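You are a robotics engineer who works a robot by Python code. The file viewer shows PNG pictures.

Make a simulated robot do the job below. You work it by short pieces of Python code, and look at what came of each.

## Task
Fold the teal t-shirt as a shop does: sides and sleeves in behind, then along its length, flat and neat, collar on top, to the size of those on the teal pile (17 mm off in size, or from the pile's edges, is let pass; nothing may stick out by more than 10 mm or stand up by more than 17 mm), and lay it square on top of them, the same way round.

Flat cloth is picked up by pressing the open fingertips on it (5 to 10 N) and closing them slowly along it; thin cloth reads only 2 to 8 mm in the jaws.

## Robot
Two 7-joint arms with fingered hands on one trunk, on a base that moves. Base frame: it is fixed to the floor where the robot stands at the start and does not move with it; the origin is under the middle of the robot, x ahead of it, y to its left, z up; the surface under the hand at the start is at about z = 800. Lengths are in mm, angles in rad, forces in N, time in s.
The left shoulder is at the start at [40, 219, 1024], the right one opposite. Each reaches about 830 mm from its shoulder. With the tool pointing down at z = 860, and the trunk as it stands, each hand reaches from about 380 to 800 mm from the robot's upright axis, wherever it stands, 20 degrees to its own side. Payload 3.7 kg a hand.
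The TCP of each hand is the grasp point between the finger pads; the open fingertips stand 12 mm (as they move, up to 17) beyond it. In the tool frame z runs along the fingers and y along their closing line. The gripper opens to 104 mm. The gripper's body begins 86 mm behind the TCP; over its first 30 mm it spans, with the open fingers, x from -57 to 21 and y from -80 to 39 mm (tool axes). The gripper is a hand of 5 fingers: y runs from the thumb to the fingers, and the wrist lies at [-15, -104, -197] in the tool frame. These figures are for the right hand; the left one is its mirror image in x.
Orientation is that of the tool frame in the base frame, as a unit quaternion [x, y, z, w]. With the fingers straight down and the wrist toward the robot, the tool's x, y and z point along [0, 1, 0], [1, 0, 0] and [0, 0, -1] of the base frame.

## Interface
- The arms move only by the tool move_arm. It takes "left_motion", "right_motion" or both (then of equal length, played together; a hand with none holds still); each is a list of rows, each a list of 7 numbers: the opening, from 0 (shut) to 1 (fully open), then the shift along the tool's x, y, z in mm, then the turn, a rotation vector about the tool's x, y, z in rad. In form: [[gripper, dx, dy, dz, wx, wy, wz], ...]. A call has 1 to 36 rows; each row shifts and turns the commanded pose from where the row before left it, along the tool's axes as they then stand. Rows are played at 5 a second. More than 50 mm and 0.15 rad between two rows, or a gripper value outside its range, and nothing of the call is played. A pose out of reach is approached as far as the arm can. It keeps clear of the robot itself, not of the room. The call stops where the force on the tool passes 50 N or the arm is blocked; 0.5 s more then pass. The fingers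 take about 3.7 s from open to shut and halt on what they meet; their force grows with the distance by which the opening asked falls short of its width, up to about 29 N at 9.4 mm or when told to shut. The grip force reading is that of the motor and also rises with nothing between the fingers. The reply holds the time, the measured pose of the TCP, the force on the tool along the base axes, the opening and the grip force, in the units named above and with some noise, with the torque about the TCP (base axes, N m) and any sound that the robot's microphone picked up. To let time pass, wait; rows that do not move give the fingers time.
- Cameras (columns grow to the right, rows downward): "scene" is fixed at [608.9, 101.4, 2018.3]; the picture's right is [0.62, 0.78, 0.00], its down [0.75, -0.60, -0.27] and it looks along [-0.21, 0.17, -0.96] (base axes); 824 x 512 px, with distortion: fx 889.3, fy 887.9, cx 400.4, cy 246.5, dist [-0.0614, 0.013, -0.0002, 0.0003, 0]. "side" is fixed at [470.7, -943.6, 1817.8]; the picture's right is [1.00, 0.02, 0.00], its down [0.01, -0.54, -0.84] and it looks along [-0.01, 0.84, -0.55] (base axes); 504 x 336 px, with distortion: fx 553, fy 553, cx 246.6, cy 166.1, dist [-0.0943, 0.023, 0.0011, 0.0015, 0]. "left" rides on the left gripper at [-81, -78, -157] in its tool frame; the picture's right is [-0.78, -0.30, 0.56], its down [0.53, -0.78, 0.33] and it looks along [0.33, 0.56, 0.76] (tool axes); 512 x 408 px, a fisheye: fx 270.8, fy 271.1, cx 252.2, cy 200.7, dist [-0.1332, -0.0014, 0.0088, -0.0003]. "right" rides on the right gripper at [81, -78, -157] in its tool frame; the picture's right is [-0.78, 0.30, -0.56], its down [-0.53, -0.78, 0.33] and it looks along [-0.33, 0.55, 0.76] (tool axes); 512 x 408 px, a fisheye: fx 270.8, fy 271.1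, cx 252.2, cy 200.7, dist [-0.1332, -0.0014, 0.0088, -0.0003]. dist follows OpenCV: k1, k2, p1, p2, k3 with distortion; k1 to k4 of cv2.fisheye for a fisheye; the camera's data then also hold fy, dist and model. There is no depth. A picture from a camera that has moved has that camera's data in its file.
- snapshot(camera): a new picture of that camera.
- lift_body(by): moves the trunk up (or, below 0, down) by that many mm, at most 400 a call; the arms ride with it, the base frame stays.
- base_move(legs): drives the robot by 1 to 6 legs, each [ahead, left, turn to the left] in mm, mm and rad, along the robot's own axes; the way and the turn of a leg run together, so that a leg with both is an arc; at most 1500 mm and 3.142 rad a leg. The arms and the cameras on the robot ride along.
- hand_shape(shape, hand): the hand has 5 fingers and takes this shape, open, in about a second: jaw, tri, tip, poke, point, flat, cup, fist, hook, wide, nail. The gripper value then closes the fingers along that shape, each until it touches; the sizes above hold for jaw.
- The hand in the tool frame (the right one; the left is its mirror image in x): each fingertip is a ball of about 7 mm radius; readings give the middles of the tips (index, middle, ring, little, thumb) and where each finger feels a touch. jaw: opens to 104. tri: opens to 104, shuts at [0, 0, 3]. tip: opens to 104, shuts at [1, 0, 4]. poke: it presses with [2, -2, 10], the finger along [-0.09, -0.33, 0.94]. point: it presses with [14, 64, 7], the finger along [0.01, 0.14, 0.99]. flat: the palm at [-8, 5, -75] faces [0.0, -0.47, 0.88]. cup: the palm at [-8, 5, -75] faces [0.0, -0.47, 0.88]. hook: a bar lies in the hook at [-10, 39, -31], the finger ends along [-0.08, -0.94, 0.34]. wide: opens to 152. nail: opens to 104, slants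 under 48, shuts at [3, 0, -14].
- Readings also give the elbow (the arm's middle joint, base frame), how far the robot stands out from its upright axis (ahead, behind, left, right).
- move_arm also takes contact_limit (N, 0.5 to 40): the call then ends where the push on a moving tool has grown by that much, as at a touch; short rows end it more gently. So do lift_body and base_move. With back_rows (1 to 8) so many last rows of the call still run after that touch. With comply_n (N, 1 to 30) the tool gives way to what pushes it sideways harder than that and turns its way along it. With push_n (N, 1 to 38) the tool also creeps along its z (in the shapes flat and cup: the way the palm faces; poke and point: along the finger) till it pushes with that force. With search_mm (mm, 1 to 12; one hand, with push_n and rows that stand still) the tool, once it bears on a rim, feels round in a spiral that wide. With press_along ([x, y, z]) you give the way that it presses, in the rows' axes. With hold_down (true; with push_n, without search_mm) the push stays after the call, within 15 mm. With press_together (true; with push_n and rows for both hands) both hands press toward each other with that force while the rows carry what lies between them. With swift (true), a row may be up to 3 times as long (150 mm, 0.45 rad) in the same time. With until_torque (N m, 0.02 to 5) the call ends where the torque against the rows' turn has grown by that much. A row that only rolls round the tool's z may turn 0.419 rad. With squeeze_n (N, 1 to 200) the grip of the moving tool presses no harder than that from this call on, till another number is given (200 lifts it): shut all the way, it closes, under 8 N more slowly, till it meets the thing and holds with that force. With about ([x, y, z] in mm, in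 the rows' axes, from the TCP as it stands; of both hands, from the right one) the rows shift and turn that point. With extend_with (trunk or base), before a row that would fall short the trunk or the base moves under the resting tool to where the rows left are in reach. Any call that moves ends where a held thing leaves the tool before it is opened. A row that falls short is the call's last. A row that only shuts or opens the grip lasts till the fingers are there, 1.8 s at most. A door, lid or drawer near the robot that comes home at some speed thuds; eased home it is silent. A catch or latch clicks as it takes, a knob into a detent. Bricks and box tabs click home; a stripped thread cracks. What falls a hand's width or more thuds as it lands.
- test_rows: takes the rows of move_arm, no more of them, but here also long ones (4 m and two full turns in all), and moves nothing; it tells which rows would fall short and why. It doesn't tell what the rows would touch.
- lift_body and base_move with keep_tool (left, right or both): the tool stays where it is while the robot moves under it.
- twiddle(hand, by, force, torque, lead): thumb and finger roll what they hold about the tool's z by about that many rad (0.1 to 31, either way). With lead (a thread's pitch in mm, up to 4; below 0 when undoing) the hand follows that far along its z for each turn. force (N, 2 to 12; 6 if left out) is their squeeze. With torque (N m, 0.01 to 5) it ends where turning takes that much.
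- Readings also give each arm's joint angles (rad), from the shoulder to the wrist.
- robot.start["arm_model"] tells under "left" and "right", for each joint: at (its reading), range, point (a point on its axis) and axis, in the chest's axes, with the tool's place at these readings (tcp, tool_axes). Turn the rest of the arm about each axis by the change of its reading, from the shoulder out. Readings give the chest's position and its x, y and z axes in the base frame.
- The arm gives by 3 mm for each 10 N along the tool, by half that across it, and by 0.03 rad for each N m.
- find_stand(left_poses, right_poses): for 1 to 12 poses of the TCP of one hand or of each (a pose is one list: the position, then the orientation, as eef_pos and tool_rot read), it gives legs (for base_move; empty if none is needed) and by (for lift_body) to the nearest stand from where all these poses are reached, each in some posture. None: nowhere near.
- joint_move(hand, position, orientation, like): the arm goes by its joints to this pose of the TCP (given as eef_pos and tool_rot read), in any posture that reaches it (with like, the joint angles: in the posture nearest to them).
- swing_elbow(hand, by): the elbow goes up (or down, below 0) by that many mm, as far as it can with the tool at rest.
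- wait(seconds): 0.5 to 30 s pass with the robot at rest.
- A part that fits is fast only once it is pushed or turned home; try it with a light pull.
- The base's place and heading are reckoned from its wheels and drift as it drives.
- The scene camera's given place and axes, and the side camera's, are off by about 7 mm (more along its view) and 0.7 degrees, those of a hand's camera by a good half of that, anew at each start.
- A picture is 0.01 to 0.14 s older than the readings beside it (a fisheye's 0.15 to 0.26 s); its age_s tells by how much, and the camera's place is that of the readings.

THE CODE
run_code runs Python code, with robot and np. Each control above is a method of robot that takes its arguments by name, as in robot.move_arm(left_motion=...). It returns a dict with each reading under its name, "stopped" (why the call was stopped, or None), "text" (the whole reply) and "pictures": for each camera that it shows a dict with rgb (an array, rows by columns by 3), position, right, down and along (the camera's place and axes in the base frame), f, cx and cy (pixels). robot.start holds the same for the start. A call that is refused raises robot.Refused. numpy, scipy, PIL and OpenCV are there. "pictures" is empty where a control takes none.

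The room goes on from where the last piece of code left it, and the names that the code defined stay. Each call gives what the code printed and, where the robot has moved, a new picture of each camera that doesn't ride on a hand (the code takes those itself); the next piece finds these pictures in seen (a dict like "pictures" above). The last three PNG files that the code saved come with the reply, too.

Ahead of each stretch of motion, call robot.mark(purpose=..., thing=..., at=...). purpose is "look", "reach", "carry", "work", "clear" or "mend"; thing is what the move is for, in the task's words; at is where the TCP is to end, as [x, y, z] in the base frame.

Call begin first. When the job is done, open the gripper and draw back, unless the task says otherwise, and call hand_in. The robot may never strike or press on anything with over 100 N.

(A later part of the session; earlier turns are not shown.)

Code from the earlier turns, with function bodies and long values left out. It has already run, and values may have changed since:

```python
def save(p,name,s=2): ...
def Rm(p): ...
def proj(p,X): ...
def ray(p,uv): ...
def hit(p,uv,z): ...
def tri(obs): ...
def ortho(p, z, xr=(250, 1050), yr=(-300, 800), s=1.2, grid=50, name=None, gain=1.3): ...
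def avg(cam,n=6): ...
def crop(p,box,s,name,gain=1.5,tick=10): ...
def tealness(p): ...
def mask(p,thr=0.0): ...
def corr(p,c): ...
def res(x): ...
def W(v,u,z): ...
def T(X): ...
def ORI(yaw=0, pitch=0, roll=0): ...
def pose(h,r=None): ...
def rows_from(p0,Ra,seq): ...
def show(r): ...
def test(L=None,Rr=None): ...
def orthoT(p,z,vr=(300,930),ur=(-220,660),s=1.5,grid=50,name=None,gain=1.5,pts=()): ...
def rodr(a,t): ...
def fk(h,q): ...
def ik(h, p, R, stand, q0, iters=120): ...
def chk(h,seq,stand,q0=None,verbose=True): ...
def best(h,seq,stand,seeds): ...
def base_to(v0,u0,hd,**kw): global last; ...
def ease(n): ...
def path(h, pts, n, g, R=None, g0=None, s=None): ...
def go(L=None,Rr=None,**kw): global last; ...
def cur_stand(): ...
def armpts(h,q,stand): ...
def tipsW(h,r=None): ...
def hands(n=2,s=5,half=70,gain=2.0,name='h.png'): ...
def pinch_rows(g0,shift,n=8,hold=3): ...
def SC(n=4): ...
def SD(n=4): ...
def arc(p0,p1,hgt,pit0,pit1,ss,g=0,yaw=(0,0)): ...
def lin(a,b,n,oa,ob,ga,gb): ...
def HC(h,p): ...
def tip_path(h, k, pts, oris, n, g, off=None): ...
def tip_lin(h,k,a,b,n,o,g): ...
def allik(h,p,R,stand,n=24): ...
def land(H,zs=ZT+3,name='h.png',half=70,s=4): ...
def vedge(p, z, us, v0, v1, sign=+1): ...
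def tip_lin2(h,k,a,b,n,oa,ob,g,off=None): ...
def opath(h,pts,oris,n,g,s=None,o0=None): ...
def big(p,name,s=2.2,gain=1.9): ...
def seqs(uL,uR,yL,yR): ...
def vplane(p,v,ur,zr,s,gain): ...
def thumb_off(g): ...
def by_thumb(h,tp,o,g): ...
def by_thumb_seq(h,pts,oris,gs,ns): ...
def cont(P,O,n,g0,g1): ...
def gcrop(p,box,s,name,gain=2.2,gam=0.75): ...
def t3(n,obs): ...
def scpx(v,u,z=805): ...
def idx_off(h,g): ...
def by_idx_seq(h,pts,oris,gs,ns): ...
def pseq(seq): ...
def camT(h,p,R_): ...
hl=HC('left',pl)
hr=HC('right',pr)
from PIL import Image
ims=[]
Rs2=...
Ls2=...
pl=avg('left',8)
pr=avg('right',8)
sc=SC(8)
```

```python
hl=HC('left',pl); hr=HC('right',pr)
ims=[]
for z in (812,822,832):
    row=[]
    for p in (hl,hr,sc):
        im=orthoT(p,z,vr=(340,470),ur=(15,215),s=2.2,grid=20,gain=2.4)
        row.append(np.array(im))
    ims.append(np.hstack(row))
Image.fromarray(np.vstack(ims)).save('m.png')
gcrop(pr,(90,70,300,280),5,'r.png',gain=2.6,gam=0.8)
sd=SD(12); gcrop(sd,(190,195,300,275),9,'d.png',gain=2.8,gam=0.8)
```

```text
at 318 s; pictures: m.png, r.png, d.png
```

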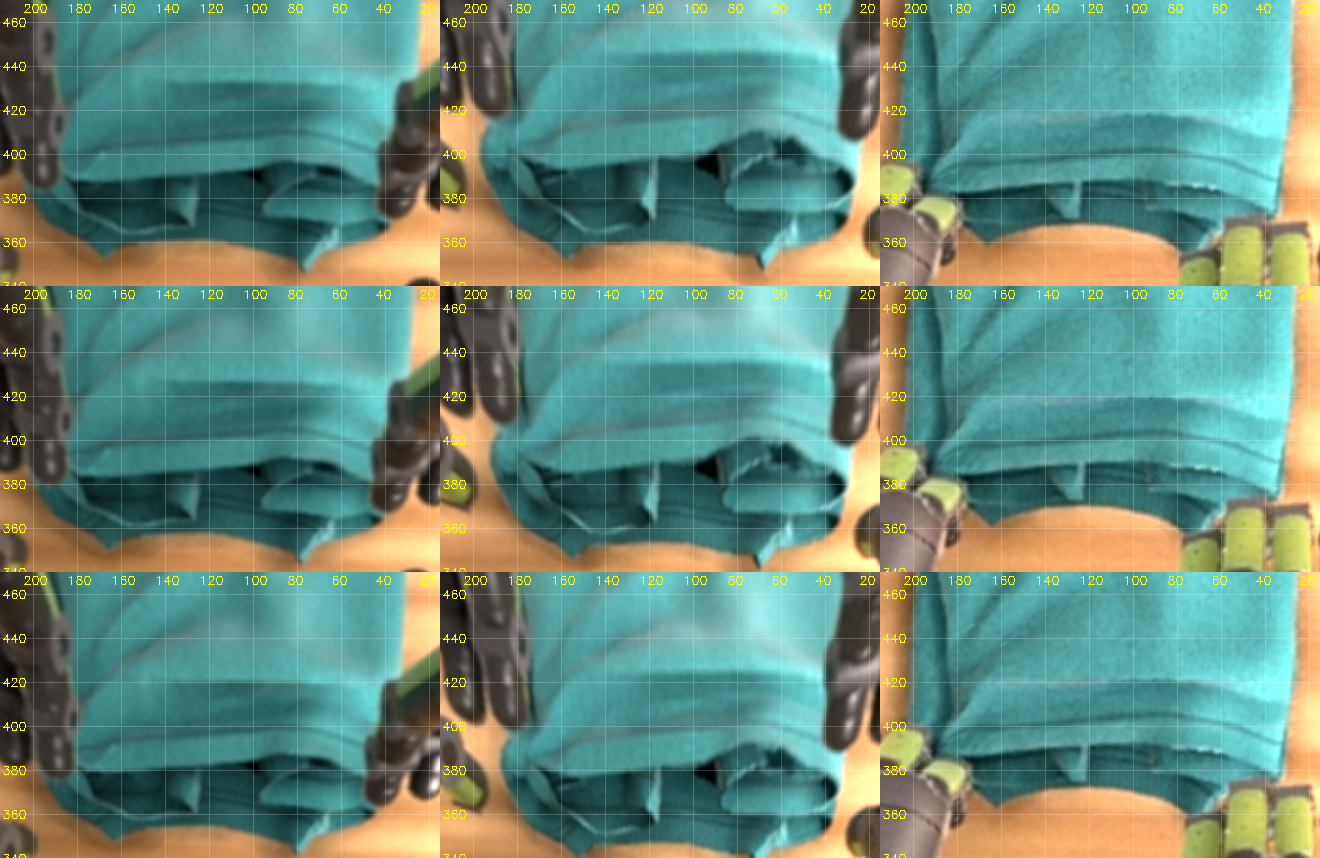

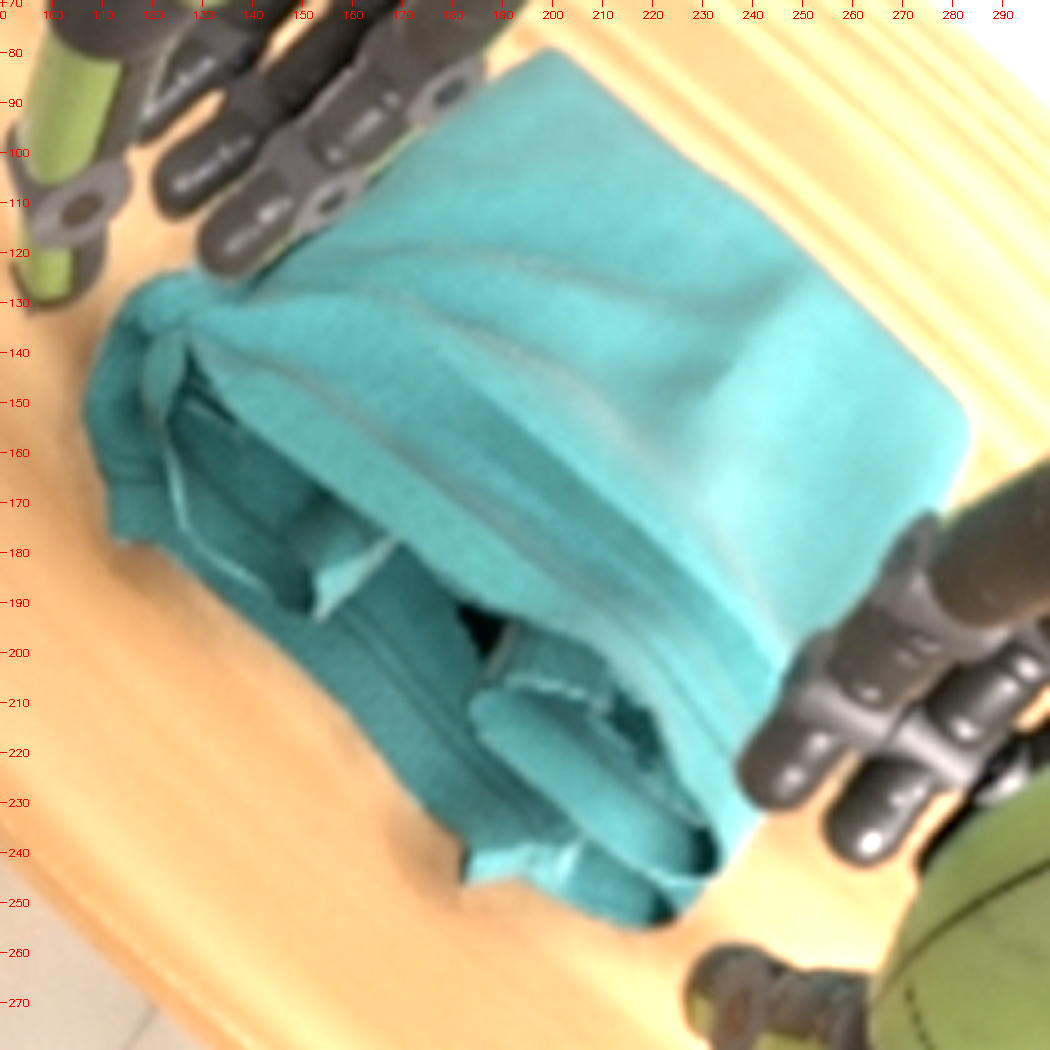

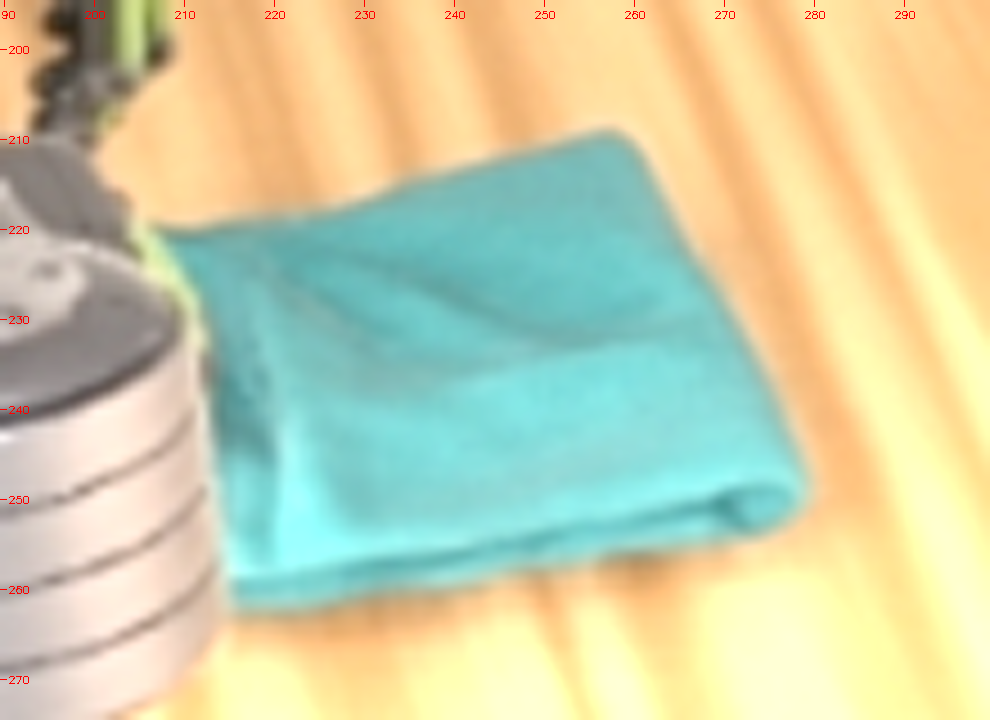

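```python
am=robot.start['arm_model']
print([j['range'] for j in am['right']['joints']] if 'joints' in am['right'] else am['right'])
print([j['range'] for j in am['left']['joints']] if 'joints' in am['left'] else '')
def flat_pose(h,c,yaw,pitch=28.1,xc=-16,s=0):
    # c: table point for hand centre on palm plane
    R_=ORI(yaw,pitch)
    sg=1 if h=='right' else -1
    n=np.array([0,-0.47,0.88]); t=np.array([0,0.88,0.47])
    loc=np.array([sg*xc,5,-75.])+t*(s+31)
    return W(*c)-R_.apply(loc),R_
st=cur_stand()
for yaw in (45,60,75,90):
    seq=[]
    p1,R1=flat_pose('right',(410,115,860),yaw)
    seq=lin(T(pose('right')[0]),T(p1),6,(10,10),(yaw,28.1),1,1)
    p2,R2=flat_pose('right',(410,115,815),yaw)
    seq.append((p2,R2,1))
    print('yaw',yaw); chk('right',seq[1::2]+[seq[-1]],st)
```

```text
{'at': [2.10993, 0.27, -1.45281, 1.76837, -1.65283, 1.68128, -1.65963], 'range': [[-1.15192, 2.96706], [-0.40143, 2.56563], [-2.56563, 2.56563], [0.03491, 2.51327], [-2.86234, 2.86234], [-2.00713, 2.00713], [-3.00197, 3.00197]], 'point': [[39.4, -152.8, 0.3], [39.4, -221.3, 0.2], [118.1, -246.8, 47.2], [305.0, -287.1, 161.8], [322.0, -195.8, 185.3], [322.3, 1.4, 212.7], [355.3, 1.4, 168.7]], 'axis': [[0.0, -1.0, -0.0021], [0.5138, 0.0018, -0.8579], [0.8268, -0.2678, 0.4946], [-0.5372, -0.1152, 0.8356], [0.0014, 0.9905, 0.1374], [-0.7966, 0.0841, -0.5986], [0.6007, -0.0013, -0.7995]], 'slides': [False, False, False, False, False, False, False], 'tcp': [426.4, 16.0, 15.2], 'tool_axes': [[-0.0029, 1.0, -0.0037], [1.0, 0.0029, -0.0014], [-0.0014, -0.0038, -1.0]]}

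yaw 45
right [363.  68. 846.] err 0.0 0.0 elb [ 292. -270. 1108.] q [ 1.67  0.44 -2.    2.31  0.41 -1.32  1.81]
right [381.  97. 819.] err 0.0 0.0 elb [ 291. -273. 1082.] q [ 1.59  0.45 -2.07  2.2   0.13 -1.09  1.77]
right [399. 126. 791.] err 0.0 0.0 elb [ 287. -277. 1049.] q [ 1.48  0.46 -2.09  2.03 -0.17 -0.8   1.79]
right [399. 126. 746.] err 0.0 0.0 elb [ 282. -272. 1013.] q [ 1.35  0.45 -2.09  1.94 -0.3  -0.78  1.82]
yaw 60
right [363.  67. 846.] err 0.0 0.0 elb [ 285. -285. 1109.] q [ 1.68  0.49 -2.01  2.32  0.38 -1.21  1.74]
right [379.  95. 819.] err 0.0 0.0 elb [ 278. -300. 1083.] q [ 1.59  0.54 -2.07  2.18  0.1  -0.84  1.65]
right [396. 123. 791.] err 0.1 0.0 elb [ 272. -306. 1043.] q [ 1.44  0.57 -2.02  1.95 -0.2  -0.39  1.64]
right [396. 123. 746.] err 0.0 0.0 elb [ 263. -303. 1001.] q [ 1.29  0.56 -1.96  1.85 -0.32 -0.35  1.64]
yaw 75
right [362.  66. 846.] err 0.0 0.0 elb [ 278. -300. 1110.] q [ 1.69  0.54 -2.02  2.32  0.37 -1.1   1.67]
right [378.  93. 819.] err 0.1 0.0 elb [ 268. -319. 1086.] q [ 1.61  0.61 -2.07  2.13  0.11 -0.57  1.52]
right [395. 119. 791.] err 0.0 0.0 elb [ 269. -311. 1044.] q [ 1.45  0.59 -1.98  1.8  -0.1   0.02  1.43]
right [395. 119. 746.] err 0.0 0.0 elb [ 262. -306. 1003.] q [ 1.29  0.57 -1.92  1.71 -0.15  0.05  1.37]
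yaw 90
right [362.  65. 846.] err 0.1 0.0 elb [ 270. -313. 1112.] q [ 1.7   0.59 -2.03  2.31  0.36 -0.98  1.59]
right [378.  90. 819.] err 0.0 0.0 elb [ 263. -327. 1094.] q [ 1.64  0.64 -2.1   2.06  0.17 -0.31  1.38]
right [394. 115. 791.] err 0.0 0.0 elb [ 283. -290. 1064.] q [ 1.53  0.51 -2.08  1.61  0.05  0.4   1.25]
right [394. 115. 746.] err 0.0 0.0 elb [ 281. -282. 1028.] q [ 1.4   0.48 -2.05  1.51  0.03  0.42  1.17]
at 318 s; pictures: none, as the robot has not moved
```

```python
robot.mark(purpose='reach',thing='teal t-shirt (press the hem end flat)',at=list(map(float,flat_pose('right',(410,115,860),80)[0])))
last=robot.hand_shape(shape='flat',hand='right')
print(last['text'])
tips=np.array(last['right_fingertips']); n=np.array([0,-0.47,0.88]); t=np.array([0,0.88,0.47])
for q in tips: print(q, 'below palm plane (centre)',round(float((q-np.array([-8,5,-75]))@n),1),'s',round(float(q@t),1))
pr=avg('right',2); big(pr,'r.png',s=1.6); pl=avg('left',2); big(pl,'l.png',s=1.6)
```

```text
t: 319.0
left_eef_pos: [286.5, 275.0, 877.7]
left_tool_rot: [0.662, 0.744, -0.063, -0.059]
left_wrist_force: [0.2, 0.0, 0.2]
left_ft_torque: [-0.01, 0.04, 0.0]
left_opening: 21.3
left_grip_force: 0.1
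left_shape: jaw
left_fingertips: [[-6.0, 16.8, 4.3], [10.9, 19.1, 4.5], [27.5, 18.3, -0.3], [43.1, 20.1, -12.2], [0.1, -17.8, 3.2]]
left_joint angles: [2.037, 0.698, -2.075, 2.253, 1.227, -1.115, 1.475]
left_elbow: [85.9, 522.8, 1193.1]
right_eef_pos: [320.5, 135.5, 873.2]
right_tool_rot: [0.526, 0.846, 0.074, 0.045]
right_wrist_force: [0.3, 0.1, 0.3]
right_ft_torque: [-0.01, 0.06, 0.01]
right_opening: 95.9
right_grip_force: 0.1
right_shape: flat
right_fingertips: [[11.0, 93.9, -21.2], [-10.3, 103.5, -17.6], [-31.7, 90.4, -17.7], [-55.2, 68.6, -29.5], [44.8, 53.7, -46.9]]
right_joint angles: [1.749, 0.449, -1.89, 2.375, 0.698, -1.492, 1.888]
right_elbow: [350.0, -179.9, 1132.9]
trunk travel left (down, up): [-325.0, 147.0]
robot x, y, heading: [-62.5, 55.1, 0.286]
stands out: [500.0, 390.0, 480.0, 410.0]
chest position: [-59.9, 55.5, 1086.4]
chest axes: [[0.9609, 0.277, -0.0017], [-0.277, 0.9609, -0.0005], [0.0015, 0.0009, 1.0]]
[ 11.   93.9 -21.2] below palm plane (centre) 5.6 s 72.7
[-10.3 103.5 -17.6] below palm plane (centre) 4.2 s 82.8
[-31.7  90.4 -17.7] below palm plane (centre) 10.3 s 71.2
[-55.2  68.6 -29.5] below palm plane (centre) 10.1 s 46.5
[ 44.8  53.7 -46.9] below palm plane (centre) 1.8 s 25.2
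at 319 s; pictures: scene, side, r.png, l.png
```

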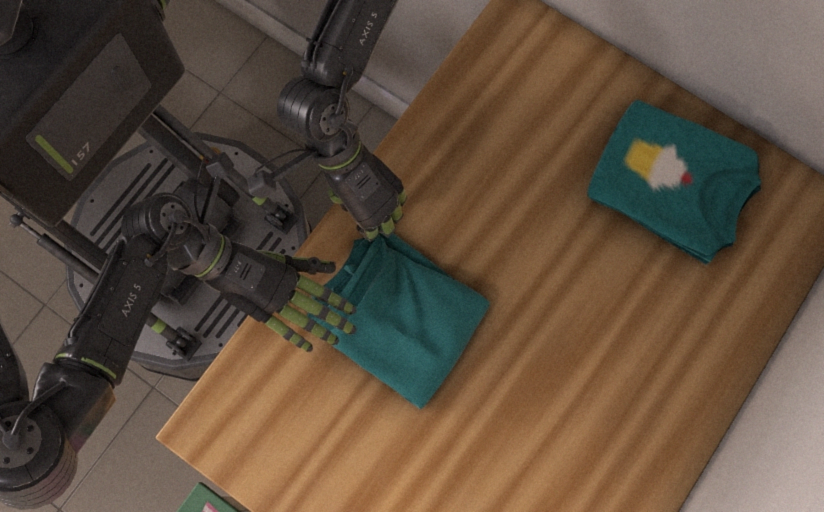

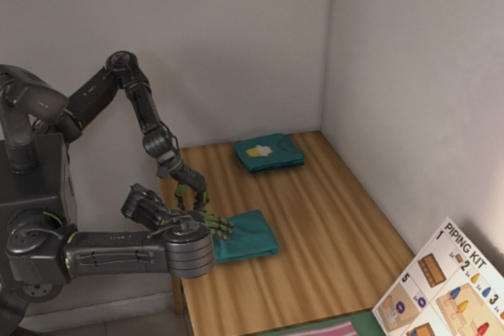

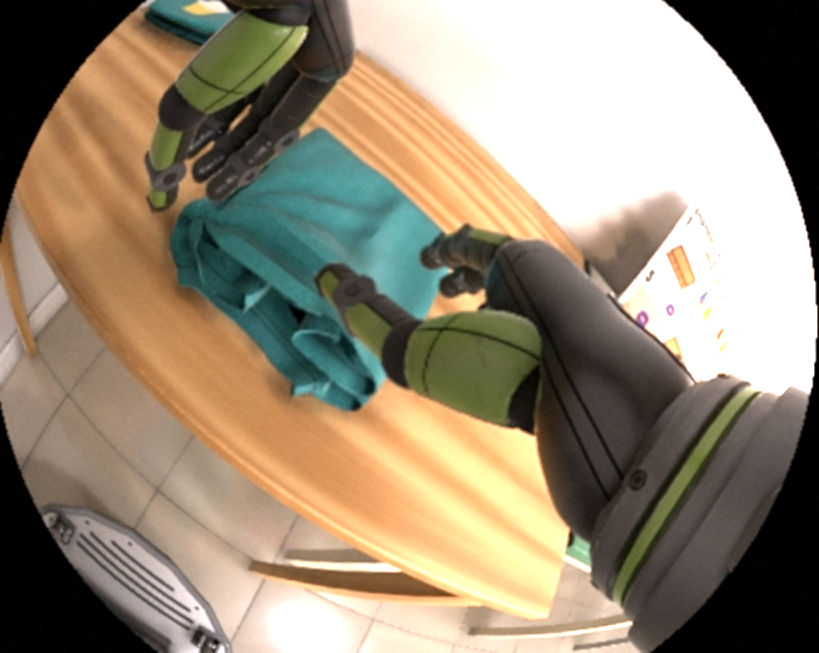

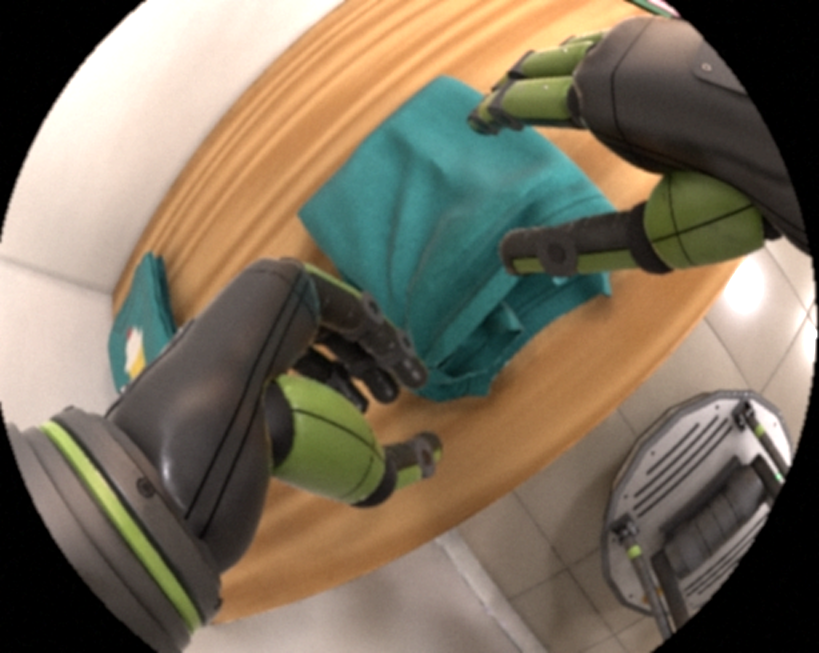

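```python
def palm_c(h,xc=-12,s=0):
    p,R_=pose(h); sg=1 if h=='right' else -1
    t=np.array([0,0.88,0.47]); loc=np.array([sg*xc,5,-75.])+t*(s+31)
    return T(p+R_.apply(loc))
def flat_path(h,pts,oris,n,g=1.0,xc=-12):
    from scipy.interpolate import PchipInterpolator as PI
    P=np.array([palm_c(h,xc)]+[np.array(x,float) for x in pts]); O=np.array(oris,float)
    d=np.r_[0,np.cumsum(np.linalg.norm(np.diff(P,axis=0),axis=1))]; d/=d[-1]
    f=PI(d,P,axis=0); fo=PI(d,O,axis=0)
    out=[]
    for s in ease(n):
        o=fo(s); p,R_=flat_pose(h,f(s),o[0],o[1],xc)
        out.append((p,R_,g))
    return out
print(palm_c('right'), ease(5))
n=16
Rs=flat_path('right',[(385,70,905),(408,112,862)],[(10,10),(48,23),(82,32)],n)
Ls=opath('left',[(430,200,905),(520,196,905),(560,190,890)],[(-8,-13),(-3,-17),(0,-20)],11,0.38,o0=(-10,-10))
Ls+= [Ls[-1]]*(n-len(Ls))
for a,b in zip(Ls,Rs):
    tp=[T(b[0]+b[1].apply(q)) for q in tips]
    print(np.round(T(a[0])),np.round(T(b[0])),'mid',np.round(tp[1]),'th',np.round(tp[4]),round(np.linalg.norm(camT('left',a[0],a[1])-camT('right',b[0],b[1]))),np.round(camT('right',b[0],b[1])))
test(Ls,Rs)
```

```text
[368.83317867  31.35449503 938.27327941] [0.104 0.352 0.648 0.896 1.   ]
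[357. 185. 880.] [346.  40. 872.] mid [445.  49. 908.] th [381.  93. 928.] 77 [ 228.  100. 1013.]
[369. 189. 887.] [348.  42. 870.] mid [446.  56. 907.] th [380.  96. 926.] 99 [ 224.   95. 1008.]
[388. 194. 896.] [351.  45. 866.] mid [446.  66. 906.] th [377. 101. 923.] 132 [ 220.   87. 1001.]
[412. 199. 903.] [355.  50. 860.] mid [446.  79. 904.] th [373. 107. 920.] 171 [216.  76. 992.]
[440. 200. 905.] [360.  55. 854.] mid [445.  94. 902.] th [369. 113. 915.] 209 [214.  63. 981.]
[469. 199. 905.] [365.  62. 848.] mid [443. 110. 899.] th [365. 119. 910.] 247 [215.  49. 969.]
[498. 198. 905.] [370.  70. 840.] mid [440. 125. 895.] th [361. 124. 904.] 282 [219.  35. 957.]
[523. 196. 905.] [374.  77. 833.] mid [437. 139. 891.] th [358. 129. 898.] 311 [227.  23. 945.]
[543. 193. 899.] [379.  85. 826.] mid [433. 152. 887.] th [356. 133. 891.] 329 [236.  11. 933.]
[555. 191. 892.] [383.  93. 819.] mid [429. 163. 882.] th [354. 136. 885.] 339 [248.   2. 922.]
[560. 190. 890.] [387. 100. 812.] mid [426. 173. 878.] th [354. 139. 879.] 339 [260.  -6. 912.]
[560. 190. 890.] [390. 106. 806.] mid [423. 181. 873.] th [354. 141. 874.] 336 [271. -11. 903.]
[560. 190. 890.] [393. 111. 801.] mid [421. 187. 869.] th [354. 143. 869.] 333 [281. -15. 896.]
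[560. 190. 890.] [395. 115. 797.] mid [419. 191. 866.] th [355. 144. 865.] 331 [289. -17. 890.]
[560. 190. 890.] [396. 117. 795.] mid [418. 194. 864.] th [355. 145. 863.] 329 [294. -18. 887.]
[560. 190. 890.] [397. 118. 794.] mid [418. 195. 863.] th [355. 145. 862.] 329 [296. -18. 885.]
every row is in reach
left fingertips at the last pose, as now bent (base frame): [[500.0, 337.0, 881.0], [496.0, 354.0, 881.0], [492.0, 370.0, 885.0], [494.0, 386.0, 895.0], [467.0, 334.0, 894.0]]
right fingertips at the last pose, as now bent (base frame): [[326.0, 291.0, 862.0], [346.0, 304.0, 864.0], [369.0, 296.0, 856.0], [395.0, 275.0, 856.0], [301.0, 239.0, 862.0]]
at 319 s; pictures: scene, side
```

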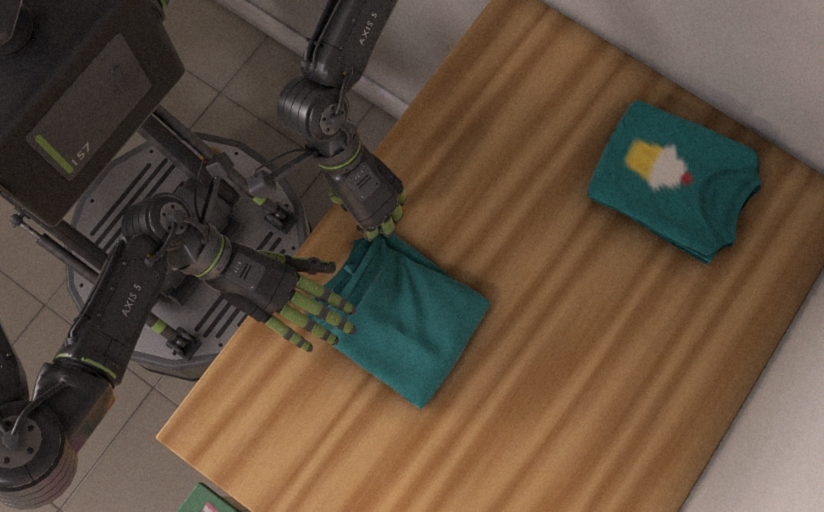

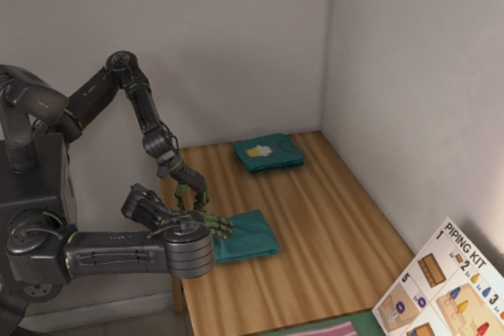

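```python
go(Ls,Rs)
print([np.round(T(x),1) for x in tipsW('right')]); print(last['right_fingertips'])
pr=avg('right',4); big(pr,'r.png',s=2); 
sd=SD(6); gcrop(sd,(150,170,310,300),6,'d.png',gain=2.6,gam=0.8)
```

```text
left vuz [559.9 189.  891.1] F [-0.6, 0.1, 0.1] open 40.0 grip 0.1 elbow [ 294.  378. 1157.] q [1.831, 0.349, -1.977, 1.131, 1.724, -1.176, 0.759]
right vuz [396.5 117.9 794.2] F [0.4, 0.1, -0.1] open 95.9 grip 0.1 elbow [ 260. -315. 1025.] q [1.365, 0.6, -1.885, 1.702, -0.15, 0.243, 1.375]
t 322.7 stopped None base [-62.5, 55.1, 0.286] chest [-58.6, 55.2, 1086.1]
[array([394.5, 186.3, 866.4]), array([417.9, 194.8, 866.5]), array([437.2, 181.7, 866.3]), array([457.6, 154.8, 865.3]), array([358.6, 145.5, 863.5])]
[[11.2, 95.6, -25.3], [-10.8, 105.5, -19.1], [-31.7, 96.6, -24.3], [-55.7, 75.8, -36.0], [41.1, 55.7, -47.1]]
at 323 s; pictures: scene, side, r.png, d.png
```

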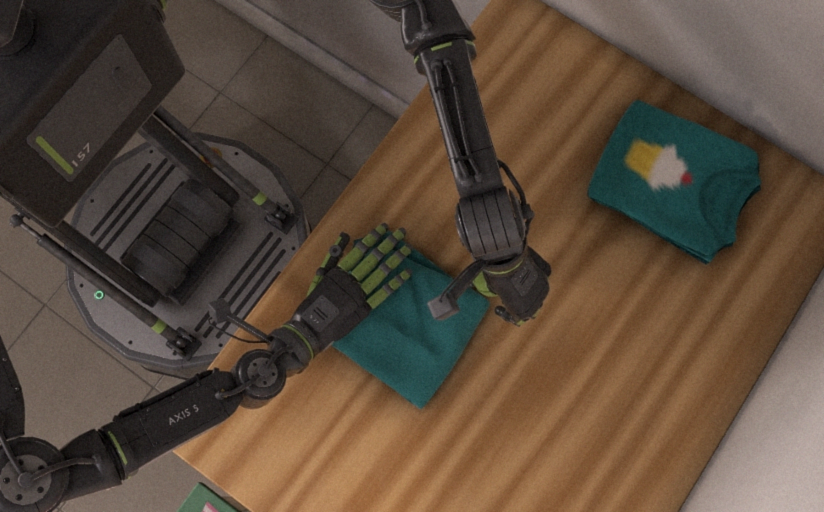

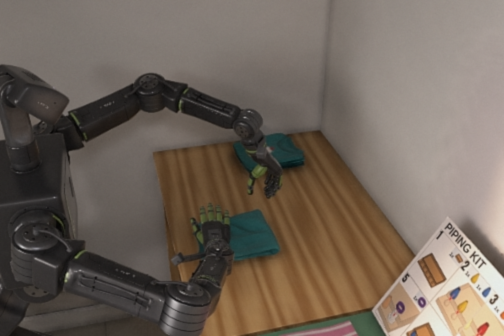

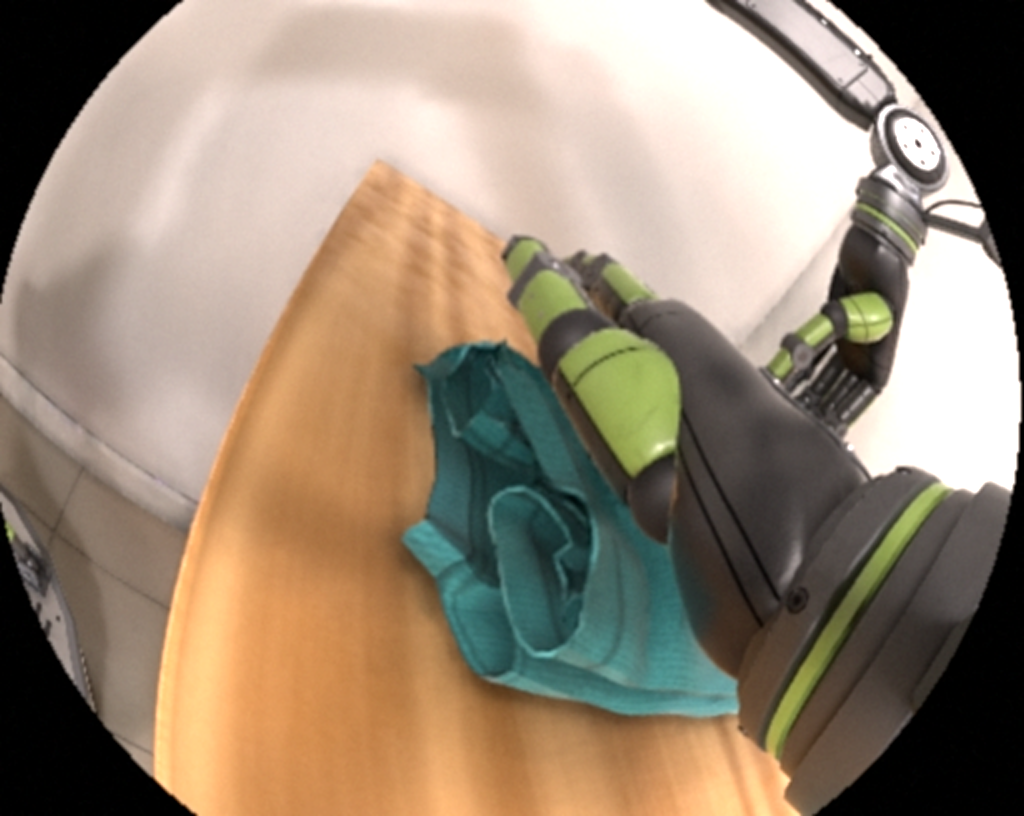

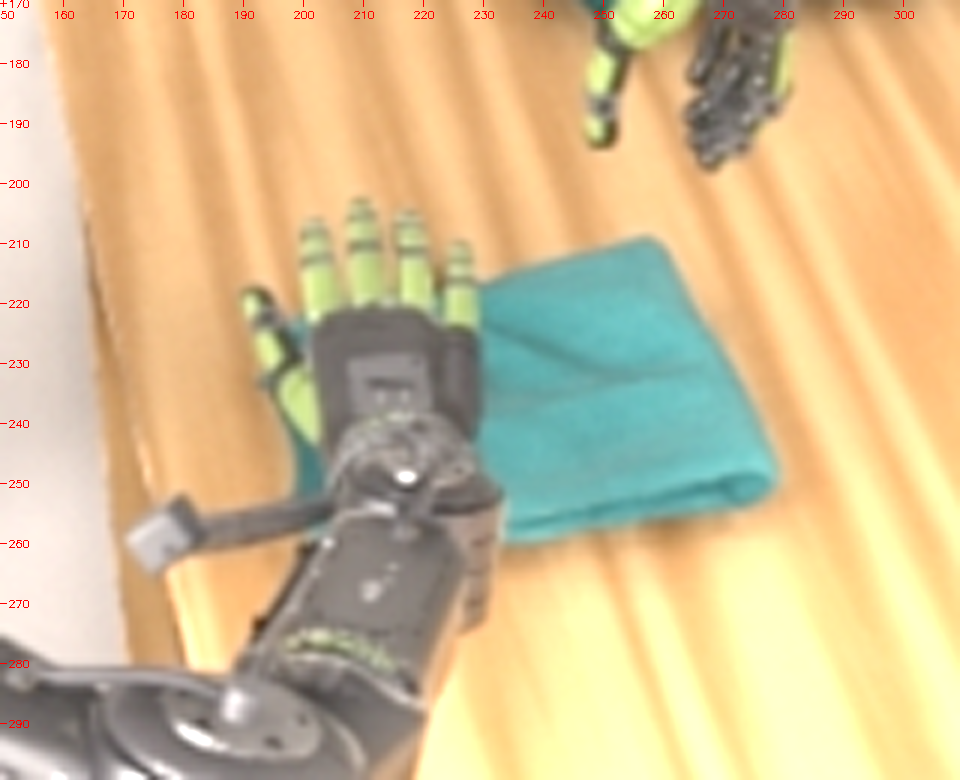

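```python
pp,Rp=flat_pose('right',(402,112,810),82,32,-12)
robot.mark(purpose='work',thing='teal t-shirt (press the hem end flat)',at=list(map(float,pp)))
c0=palm_c('right'); print(c0)
Rs=[flat_pose('right',c,82,32,-12)+(1.0,) for c in [(405,112,852),(403,112,840),(402,112,830)]]
go(None,Rs)
Rs=[flat_pose('right',(402,112,z),82,32,-12)+(1.0,) for z in (826,822,818,815,812,809,806,803)]
go(None,Rs,contact_limit=16)
print(palm_c('right'),[np.round(T(x),1) for x in tipsW('right')])
print(last['text'])
pr=avg('right',4); big(pr,'r.png',s=2); 
```

```text
[407.4305684  111.48881237 862.59888453]
left vuz [559.9 189.  891. ] F [-0.3, -0.2, 0.1] open 40.0 grip 0.0 elbow [ 295.  378. 1157.] q [1.831, 0.349, -1.977, 1.131, 1.724, -1.176, 0.759]
right vuz [390.4 117.9 761.6] F [0.3, 0.3, -0.3] open 95.9 grip 0.1 elbow [ 256. -311. 1001.] q [1.274, 0.586, -1.862, 1.655, -0.164, 0.251, 1.321]
t 323.6 stopped None base [-62.5, 55.1, 0.286] chest [-58.6, 55.2, 1086.0]
left vuz [559.8 188.8 891.1] F [-0.1, -0.1, 0.5] open 40.0 grip 0.0 elbow [ 294.  377. 1157.] q [1.829, 0.347, -1.977, 1.129, 1.724, -1.176, 0.759]
right vuz [391.2 117.4 744.5] F [0.4, 0.4, 3.3] open 95.9 grip 0.1 elbow [ 254. -307.  989.] q [1.229, 0.574, -1.848, 1.618, -0.171, 0.258, 1.288]
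t 325.9 stopped stopped in row 8 (right hand): the force on the tool changed by as much as was asked; the commanded pose now lies on the row's line, as far along as the tool got base [-62.5, 55.1, 0.286] chest [-59.0, 55.0, 1086.0]
[402.2516317  111.82458258 812.9430488 ] [array([389.3, 186.7, 815.9]), array([412.7, 195.2, 815.8]), array([433.2, 183.8, 816.3]), array([452.4, 155.1, 814.9]), array([354.9, 147.3, 814.8])]
t: 325.9
left_eef_pos: [483.8, 339.0, 891.1]
left_tool_rot: [0.592, 0.787, -0.139, -0.105]
left_wrist_force: [-0.1, -0.1, 0.5]
left_ft_torque: [0.0, 0.01, 0.01]
left_opening: 40.0
left_grip_force: 0.0
left_shape: jaw
left_fingertips: [[-6.6, 26.4, 3.7], [11.5, 27.1, 4.4], [28.7, 28.9, 0.5], [42.1, 29.4, -11.5], [1.2, -28.6, 3.6]]
left_joint angles: [1.829, 0.347, -1.977, 1.129, 1.724, -1.176, 0.759]
left_elbow: [176.0, 445.0, 1157.1]
right_eef_pos: [342.2, 222.9, 744.5]
right_tool_rot: [-0.071, 0.96, 0.27, -0.018]
right_wrist_force: [0.4, 0.4, 3.3]
right_ft_torque: [-0.04, -0.06, 0.03]
right_opening: 95.9
right_grip_force: 0.1
right_shape: flat
right_fingertips: [[11.2, 95.6, -25.3], [-10.8, 105.5, -19.1], [-32.7, 98.5, -23.8], [-55.7, 75.8, -36.0], [39.8, 57.7, -47.3]]
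right_joint angles: [1.229, 0.574, -1.848, 1.618, -0.171, 0.258, 1.288]
right_elbow: [330.0, -223.2, 989.0]
right joints allow a turn about the tool's z of: [3.316, -4.538]
trunk travel left (down, up): [-324.0, 147.0]
robot x, y, heading: [-62.5, 55.1, 0.286]
stands out: [680.0, 390.0, 390.0, 450.0]
chest position: [-59.0, 55.0, 1086.0]
chest axes: [[0.9608, 0.2771, -0.0023], [-0.2771, 0.9608, 0.0002], [0.0023, 0.0005, 1.0]]
stopped in row 8 (right hand): the force on the tool changed by as much as was asked; the commanded pose now lies on the row's line, as far along as the tool got
at 326 s; pictures: scene, side, r.png
```

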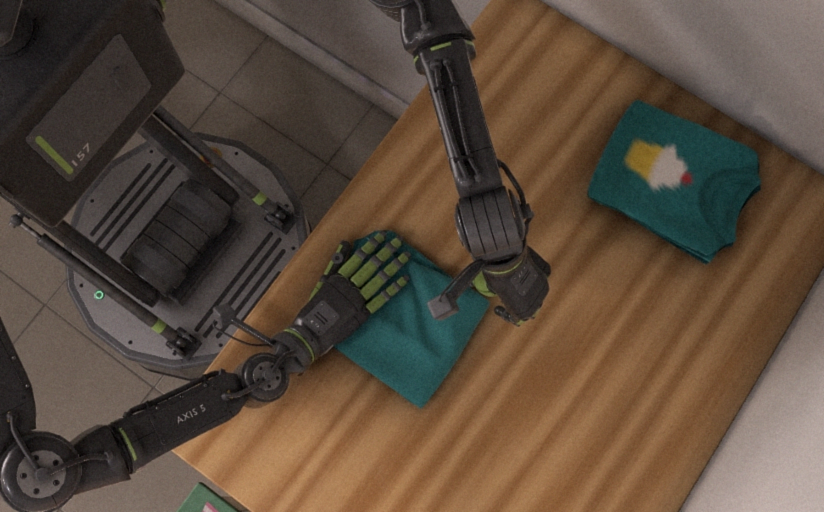

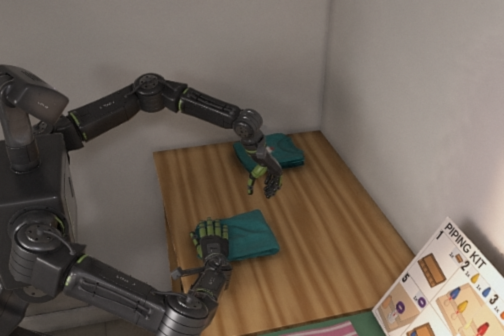

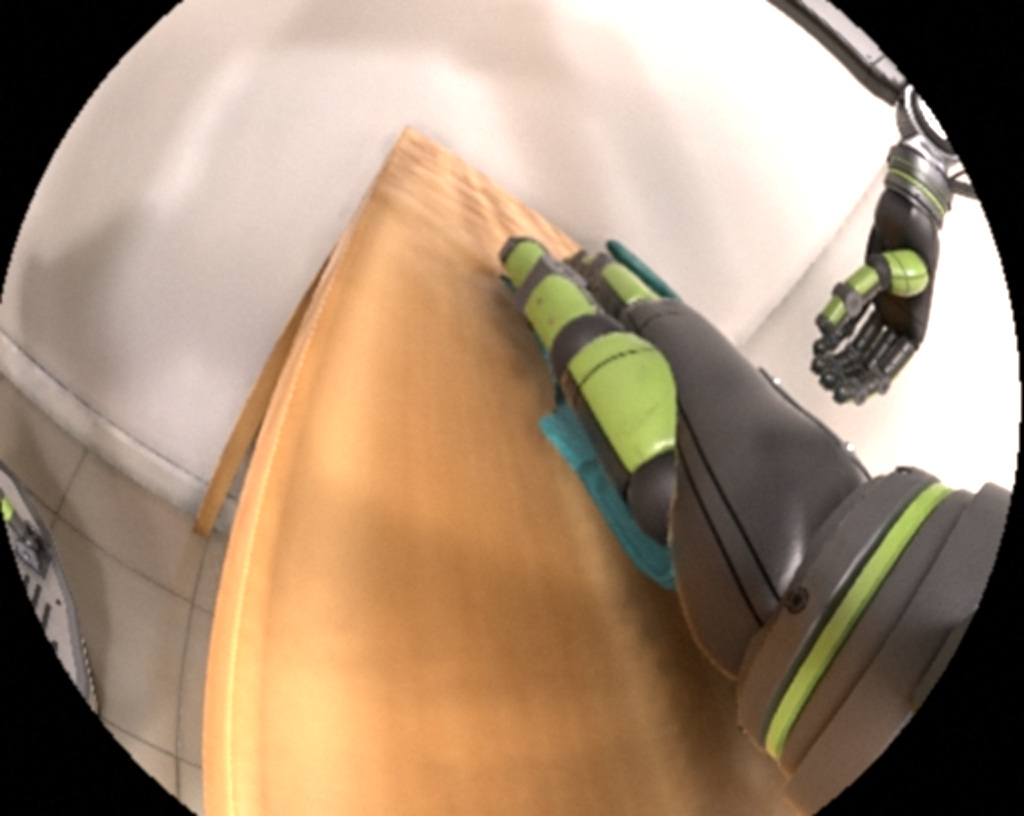

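```python
robot.mark(purpose='clear',thing='teal t-shirt',at=list(map(float,flat_pose('right',(408,112,862),82,32,-12)[0])))
Rs=[flat_pose('right',c,82,32,-12)+(1.0,) for c in [(402,112,818),(403,112,830),(405,112,846),(407,112,858),(407.5,111.5,862.5)]]
go(None,Rs)
pr0=pr
pr=avg('right',6); big(pr,'r.png',s=2); 
sd=SD(6); gcrop(sd,(150,170,310,300),6,'d.png',gain=2.6,gam=0.8)
```

```text
left vuz [560.  189.  891.1] F [0.0, 0.2, 0.2] open 40.0 grip 0.1 elbow [ 295.  378. 1157.] q [1.831, 0.349, -1.977, 1.131, 1.724, -1.176, 0.759]
right vuz [396.4 118.2 792. ] F [0.1, 0.2, 0.0] open 95.9 grip 0.1 elbow [ 258. -315. 1020.] q [1.344, 0.604, -1.871, 1.691, -0.138, 0.253, 1.358]
t 327.5 stopped None base [-62.5, 55.1, 0.286] chest [-58.7, 55.3, 1086.0]
at 327 s; pictures: scene, side, r.png, d.png
```

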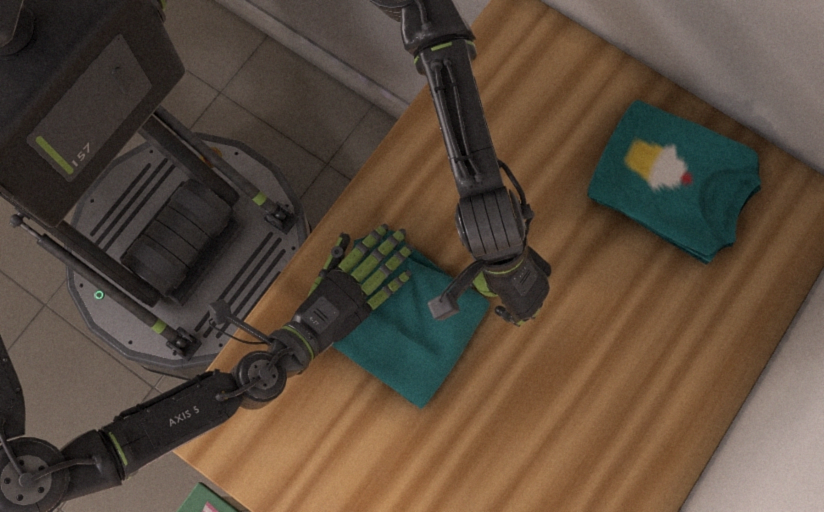

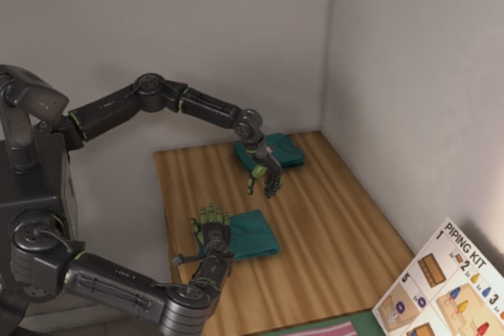

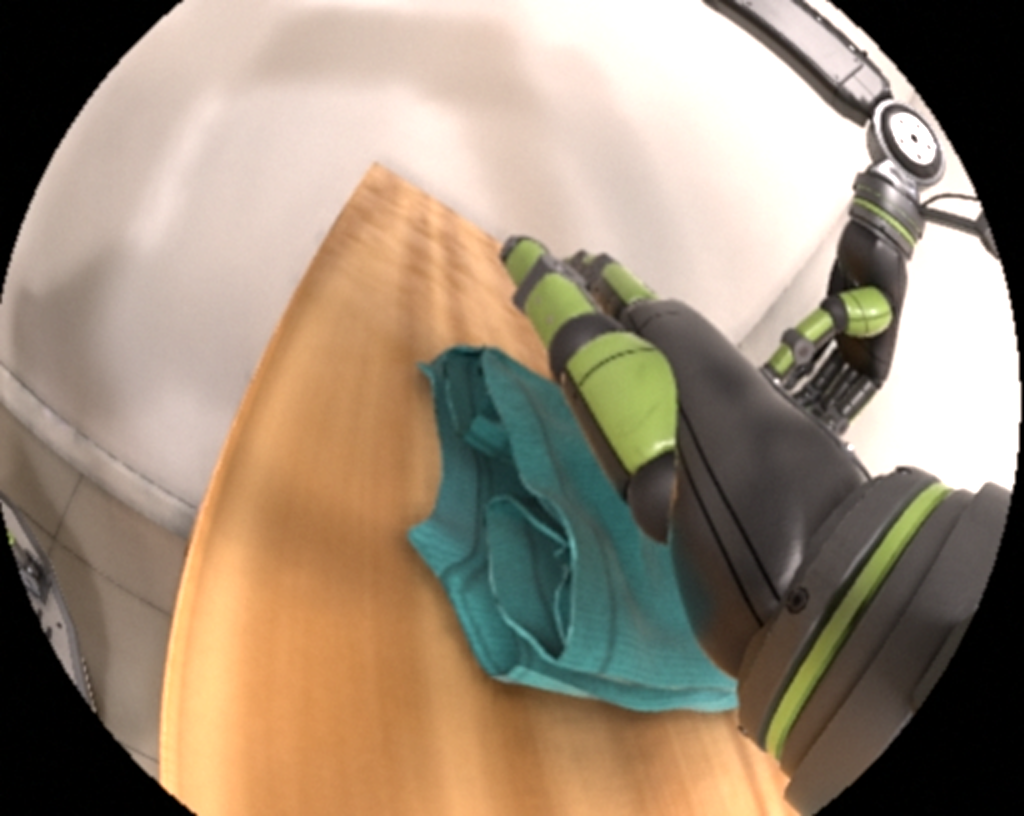

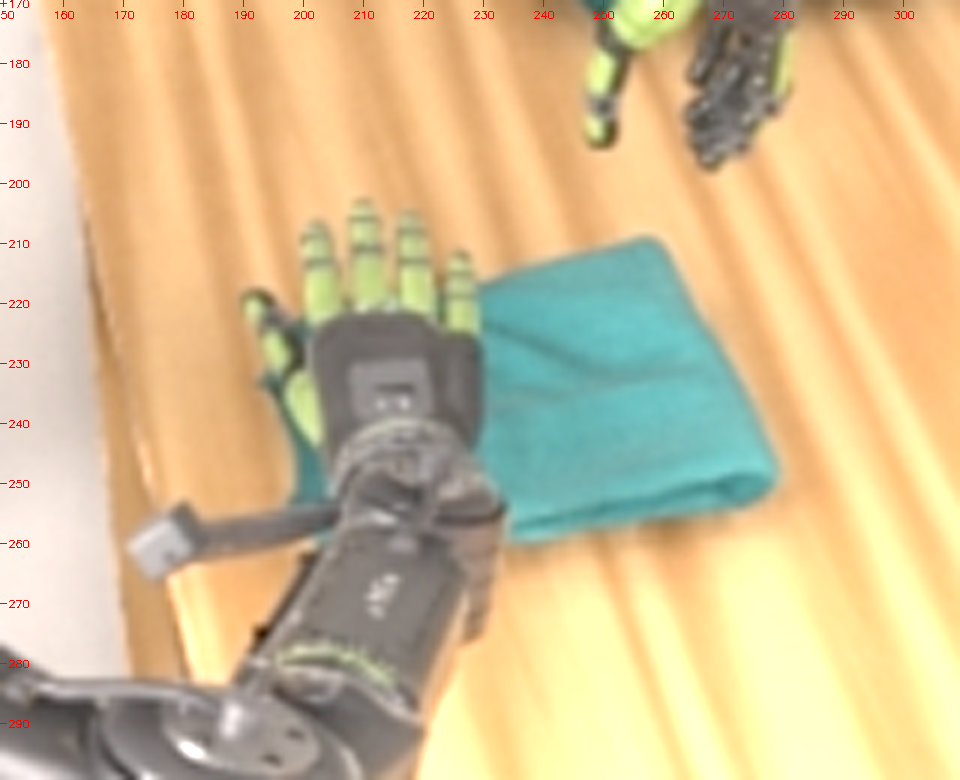

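```python
PY=7.6
ea=np.array([np.cos(np.radians(PY)),np.sin(np.radians(PY))]); eb=np.array([-ea[1],ea[0]])
PO=np.array([582.,486.])
def PT(a,b,z): 
    x=PO+a*ea+b*eb; return np.array([x[0],x[1],z])
def simseq(h,seq,stand,q0):
    out=[];q=np.array(q0,float)
    for p,R_,g in seq:
        q,ep,er,el,wr=ik(h,p,R_,stand,q)
        out.append((q.copy(),ep,er,el,wr))
    return out
def ride(p,R_,s0,s1):
    # pose after base moves from stand s0 to s1
    from scipy.spatial.transform import Rotation as Ro
    t=T(p); d=np.radians(s1[2]-s0[2]); c,s=np.cos(d),np.sin(d)
    x=t[:2]-np.array(s0[:2]); x=np.array([c*x[0]-s*x[1],s*x[0]+c*x[1]])+np.array(s1[:2])
    return W(x[0],x[1],t[2]+s1[3]-s0[3]), Ro.from_rotvec([0,0,d])*R_
st=cur_stand(); print(st)
qL0=np.array(last['left_joint angles']); qR0=np.array(last['right_joint angles'])
yR,yL=18,0
# scoop + lift
sL=lin(T(pose('left')[0]),(552,172,815),3,(0,-20),(yL,-22),0,0)+lin((552,172,815),(490,172,1050),5,(yL,-22),(yL,-5),0,0)
sR=lin(T(pose('right')[0]),(555,46,880),8,(82,32),(yR,-14),0,0)+lin((555,46,880),(552,46,815),2,(yR,-14),(yR,-20),0,0)+lin((552,46,815),(552,46,825),2,(yR,-20),(yR,0),0,0)+lin((552,46,825),(490,46,1050),5,(yR,0),(yR,15),0,0)
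oL=simseq('left',sL,st,qL0); oR=simseq('right',sR,st,qR0)
for o in oL+oR: print(np.round(o[0],2),round(o[1],1),round(o[2],3),np.round(o[3]),np.round(o[4]))
```

```text
(np.float64(-40.722548450555166), np.float64(69.60929569886616), np.float64(0.006592940741544079), 1086.0)
[ 1.78  0.33 -1.99  1.12  1.71 -1.14  0.78] 0.0 0.0 [ 299.  372. 1144.] [ 529.  198. 1087.]
[ 1.74  0.31 -2.    1.11  1.7  -1.11  0.79] 0.0 0.0 [ 303.  366. 1131.] [ 529.  193. 1062.]
[ 1.7   0.29 -2.02  1.09  1.68 -1.08  0.8 ] 0.0 0.0 [ 306.  360. 1118.] [ 529.  187. 1037.]
[ 1.82  0.36 -2.02  1.27  1.65 -1.09  0.91] 0.1 0.0 [ 295.  381. 1153.] [ 503.  187. 1082.]
[ 1.93  0.41 -2.01  1.41  1.63 -1.12  0.99] 0.1 0.0 [ 281.  397. 1184.] [ 478.  187. 1127.]
[ 2.03  0.45 -1.99  1.51  1.62 -1.16  1.04] 0.0 0.0 [ 265.  409. 1211.] [ 453.  187. 1170.]
[ 2.13  0.49 -1.97  1.58  1.63 -1.2   1.07] 0.0 0.0 [ 248.  418. 1234.] [ 428.  187. 1213.]
[ 2.22  0.51 -1.93  1.62  1.64 -1.25  1.09] 0.0 0.0 [ 230.  424. 1255.] [ 403.  187. 1256.]
[ 1.54  0.57 -2.04  1.76 -0.1   0.05  1.52] 0.2 0.001 [ 275. -307. 1068.] [381. -69. 934.]
[ 1.73  0.49 -2.2   1.79  0.   -0.08  1.65] 0.1 0.0 [ 285. -286. 1120.] [382. -58. 962.]
[ 1.9   0.37 -2.36  1.78  0.16 -0.15  1.76] 0.2 0.0 [ 288. -252. 1171.] [388. -45. 989.]
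[ 2.06  0.21 -2.5   1.73  0.35 -0.14  1.87] 0.2 0.0 [ 283. -206. 1218.] [ 401.  -30. 1015.]
[ 2.1   0.14 -2.53  1.64  1.35 -0.18  1.06] 0.1 0.001 [ 279. -184. 1233.] [ 419.  -15. 1038.]
[ 2.09  0.12 -2.47  1.52  1.83 -0.36  0.69] 0.0 0.0 [ 281. -178. 1229.] [ 444.   -2. 1060.]
[ 2.04  0.11 -2.4   1.35  1.98 -0.59  0.6 ] 0.0 0.0 [ 288. -172. 1216.] [ 474.    9. 1079.]
[ 1.98  0.06 -2.35  1.13  2.1  -0.8   0.54] 0.2 0.0 [ 295. -157. 1201.] [ 508.   15. 1097.]
[ 1.9   0.04 -2.36  1.06  2.12 -0.83  0.51] 0.0 0.0 [ 303. -149. 1176.] [ 518.   19. 1067.]
[ 1.81  0.01 -2.36  0.97  2.13 -0.86  0.46] 0.0 0.0 [ 310. -139. 1149.] [ 527.   22. 1036.]
[ 1.94  0.04 -2.48  1.23  1.98 -0.57  0.72] 0.0 0.0 [ 300. -151. 1186.] [ 491.   11. 1032.]
[ 2.    0.07 -2.53  1.43  1.46 -0.41  1.25] 0.0 0.0 [ 294. -162. 1204.] [ 457.   -0. 1022.]
[ 2.14  0.09 -2.52  1.56  1.37 -0.42  1.39] 0.0 0.0 [ 275. -170. 1242.] [ 435.   -4. 1061.]
[ 2.26  0.13 -2.5   1.67  1.33 -0.44  1.46] 0.0 0.0 [ 254. -182. 1274.] [ 413.   -7. 1100.]
[ 2.37  0.17 -2.48  1.75  1.33 -0.46  1.49] 0.0 0.0 [ 230. -193. 1301.] [ 392.  -10. 1138.]
[ 2.48  0.2  -2.45  1.82  1.36 -0.48  1.48] 0.0 0.0 [ 204. -203. 1324.] [ 371.  -12. 1176.]
[ 2.58  0.23 -2.42  1.86  1.42 -0.5   1.44] 0.0 0.0 [ 176. -213. 1343.] [ 350.  -15. 1213.]
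at 327 s; pictures: none, as the robot has not moved
```

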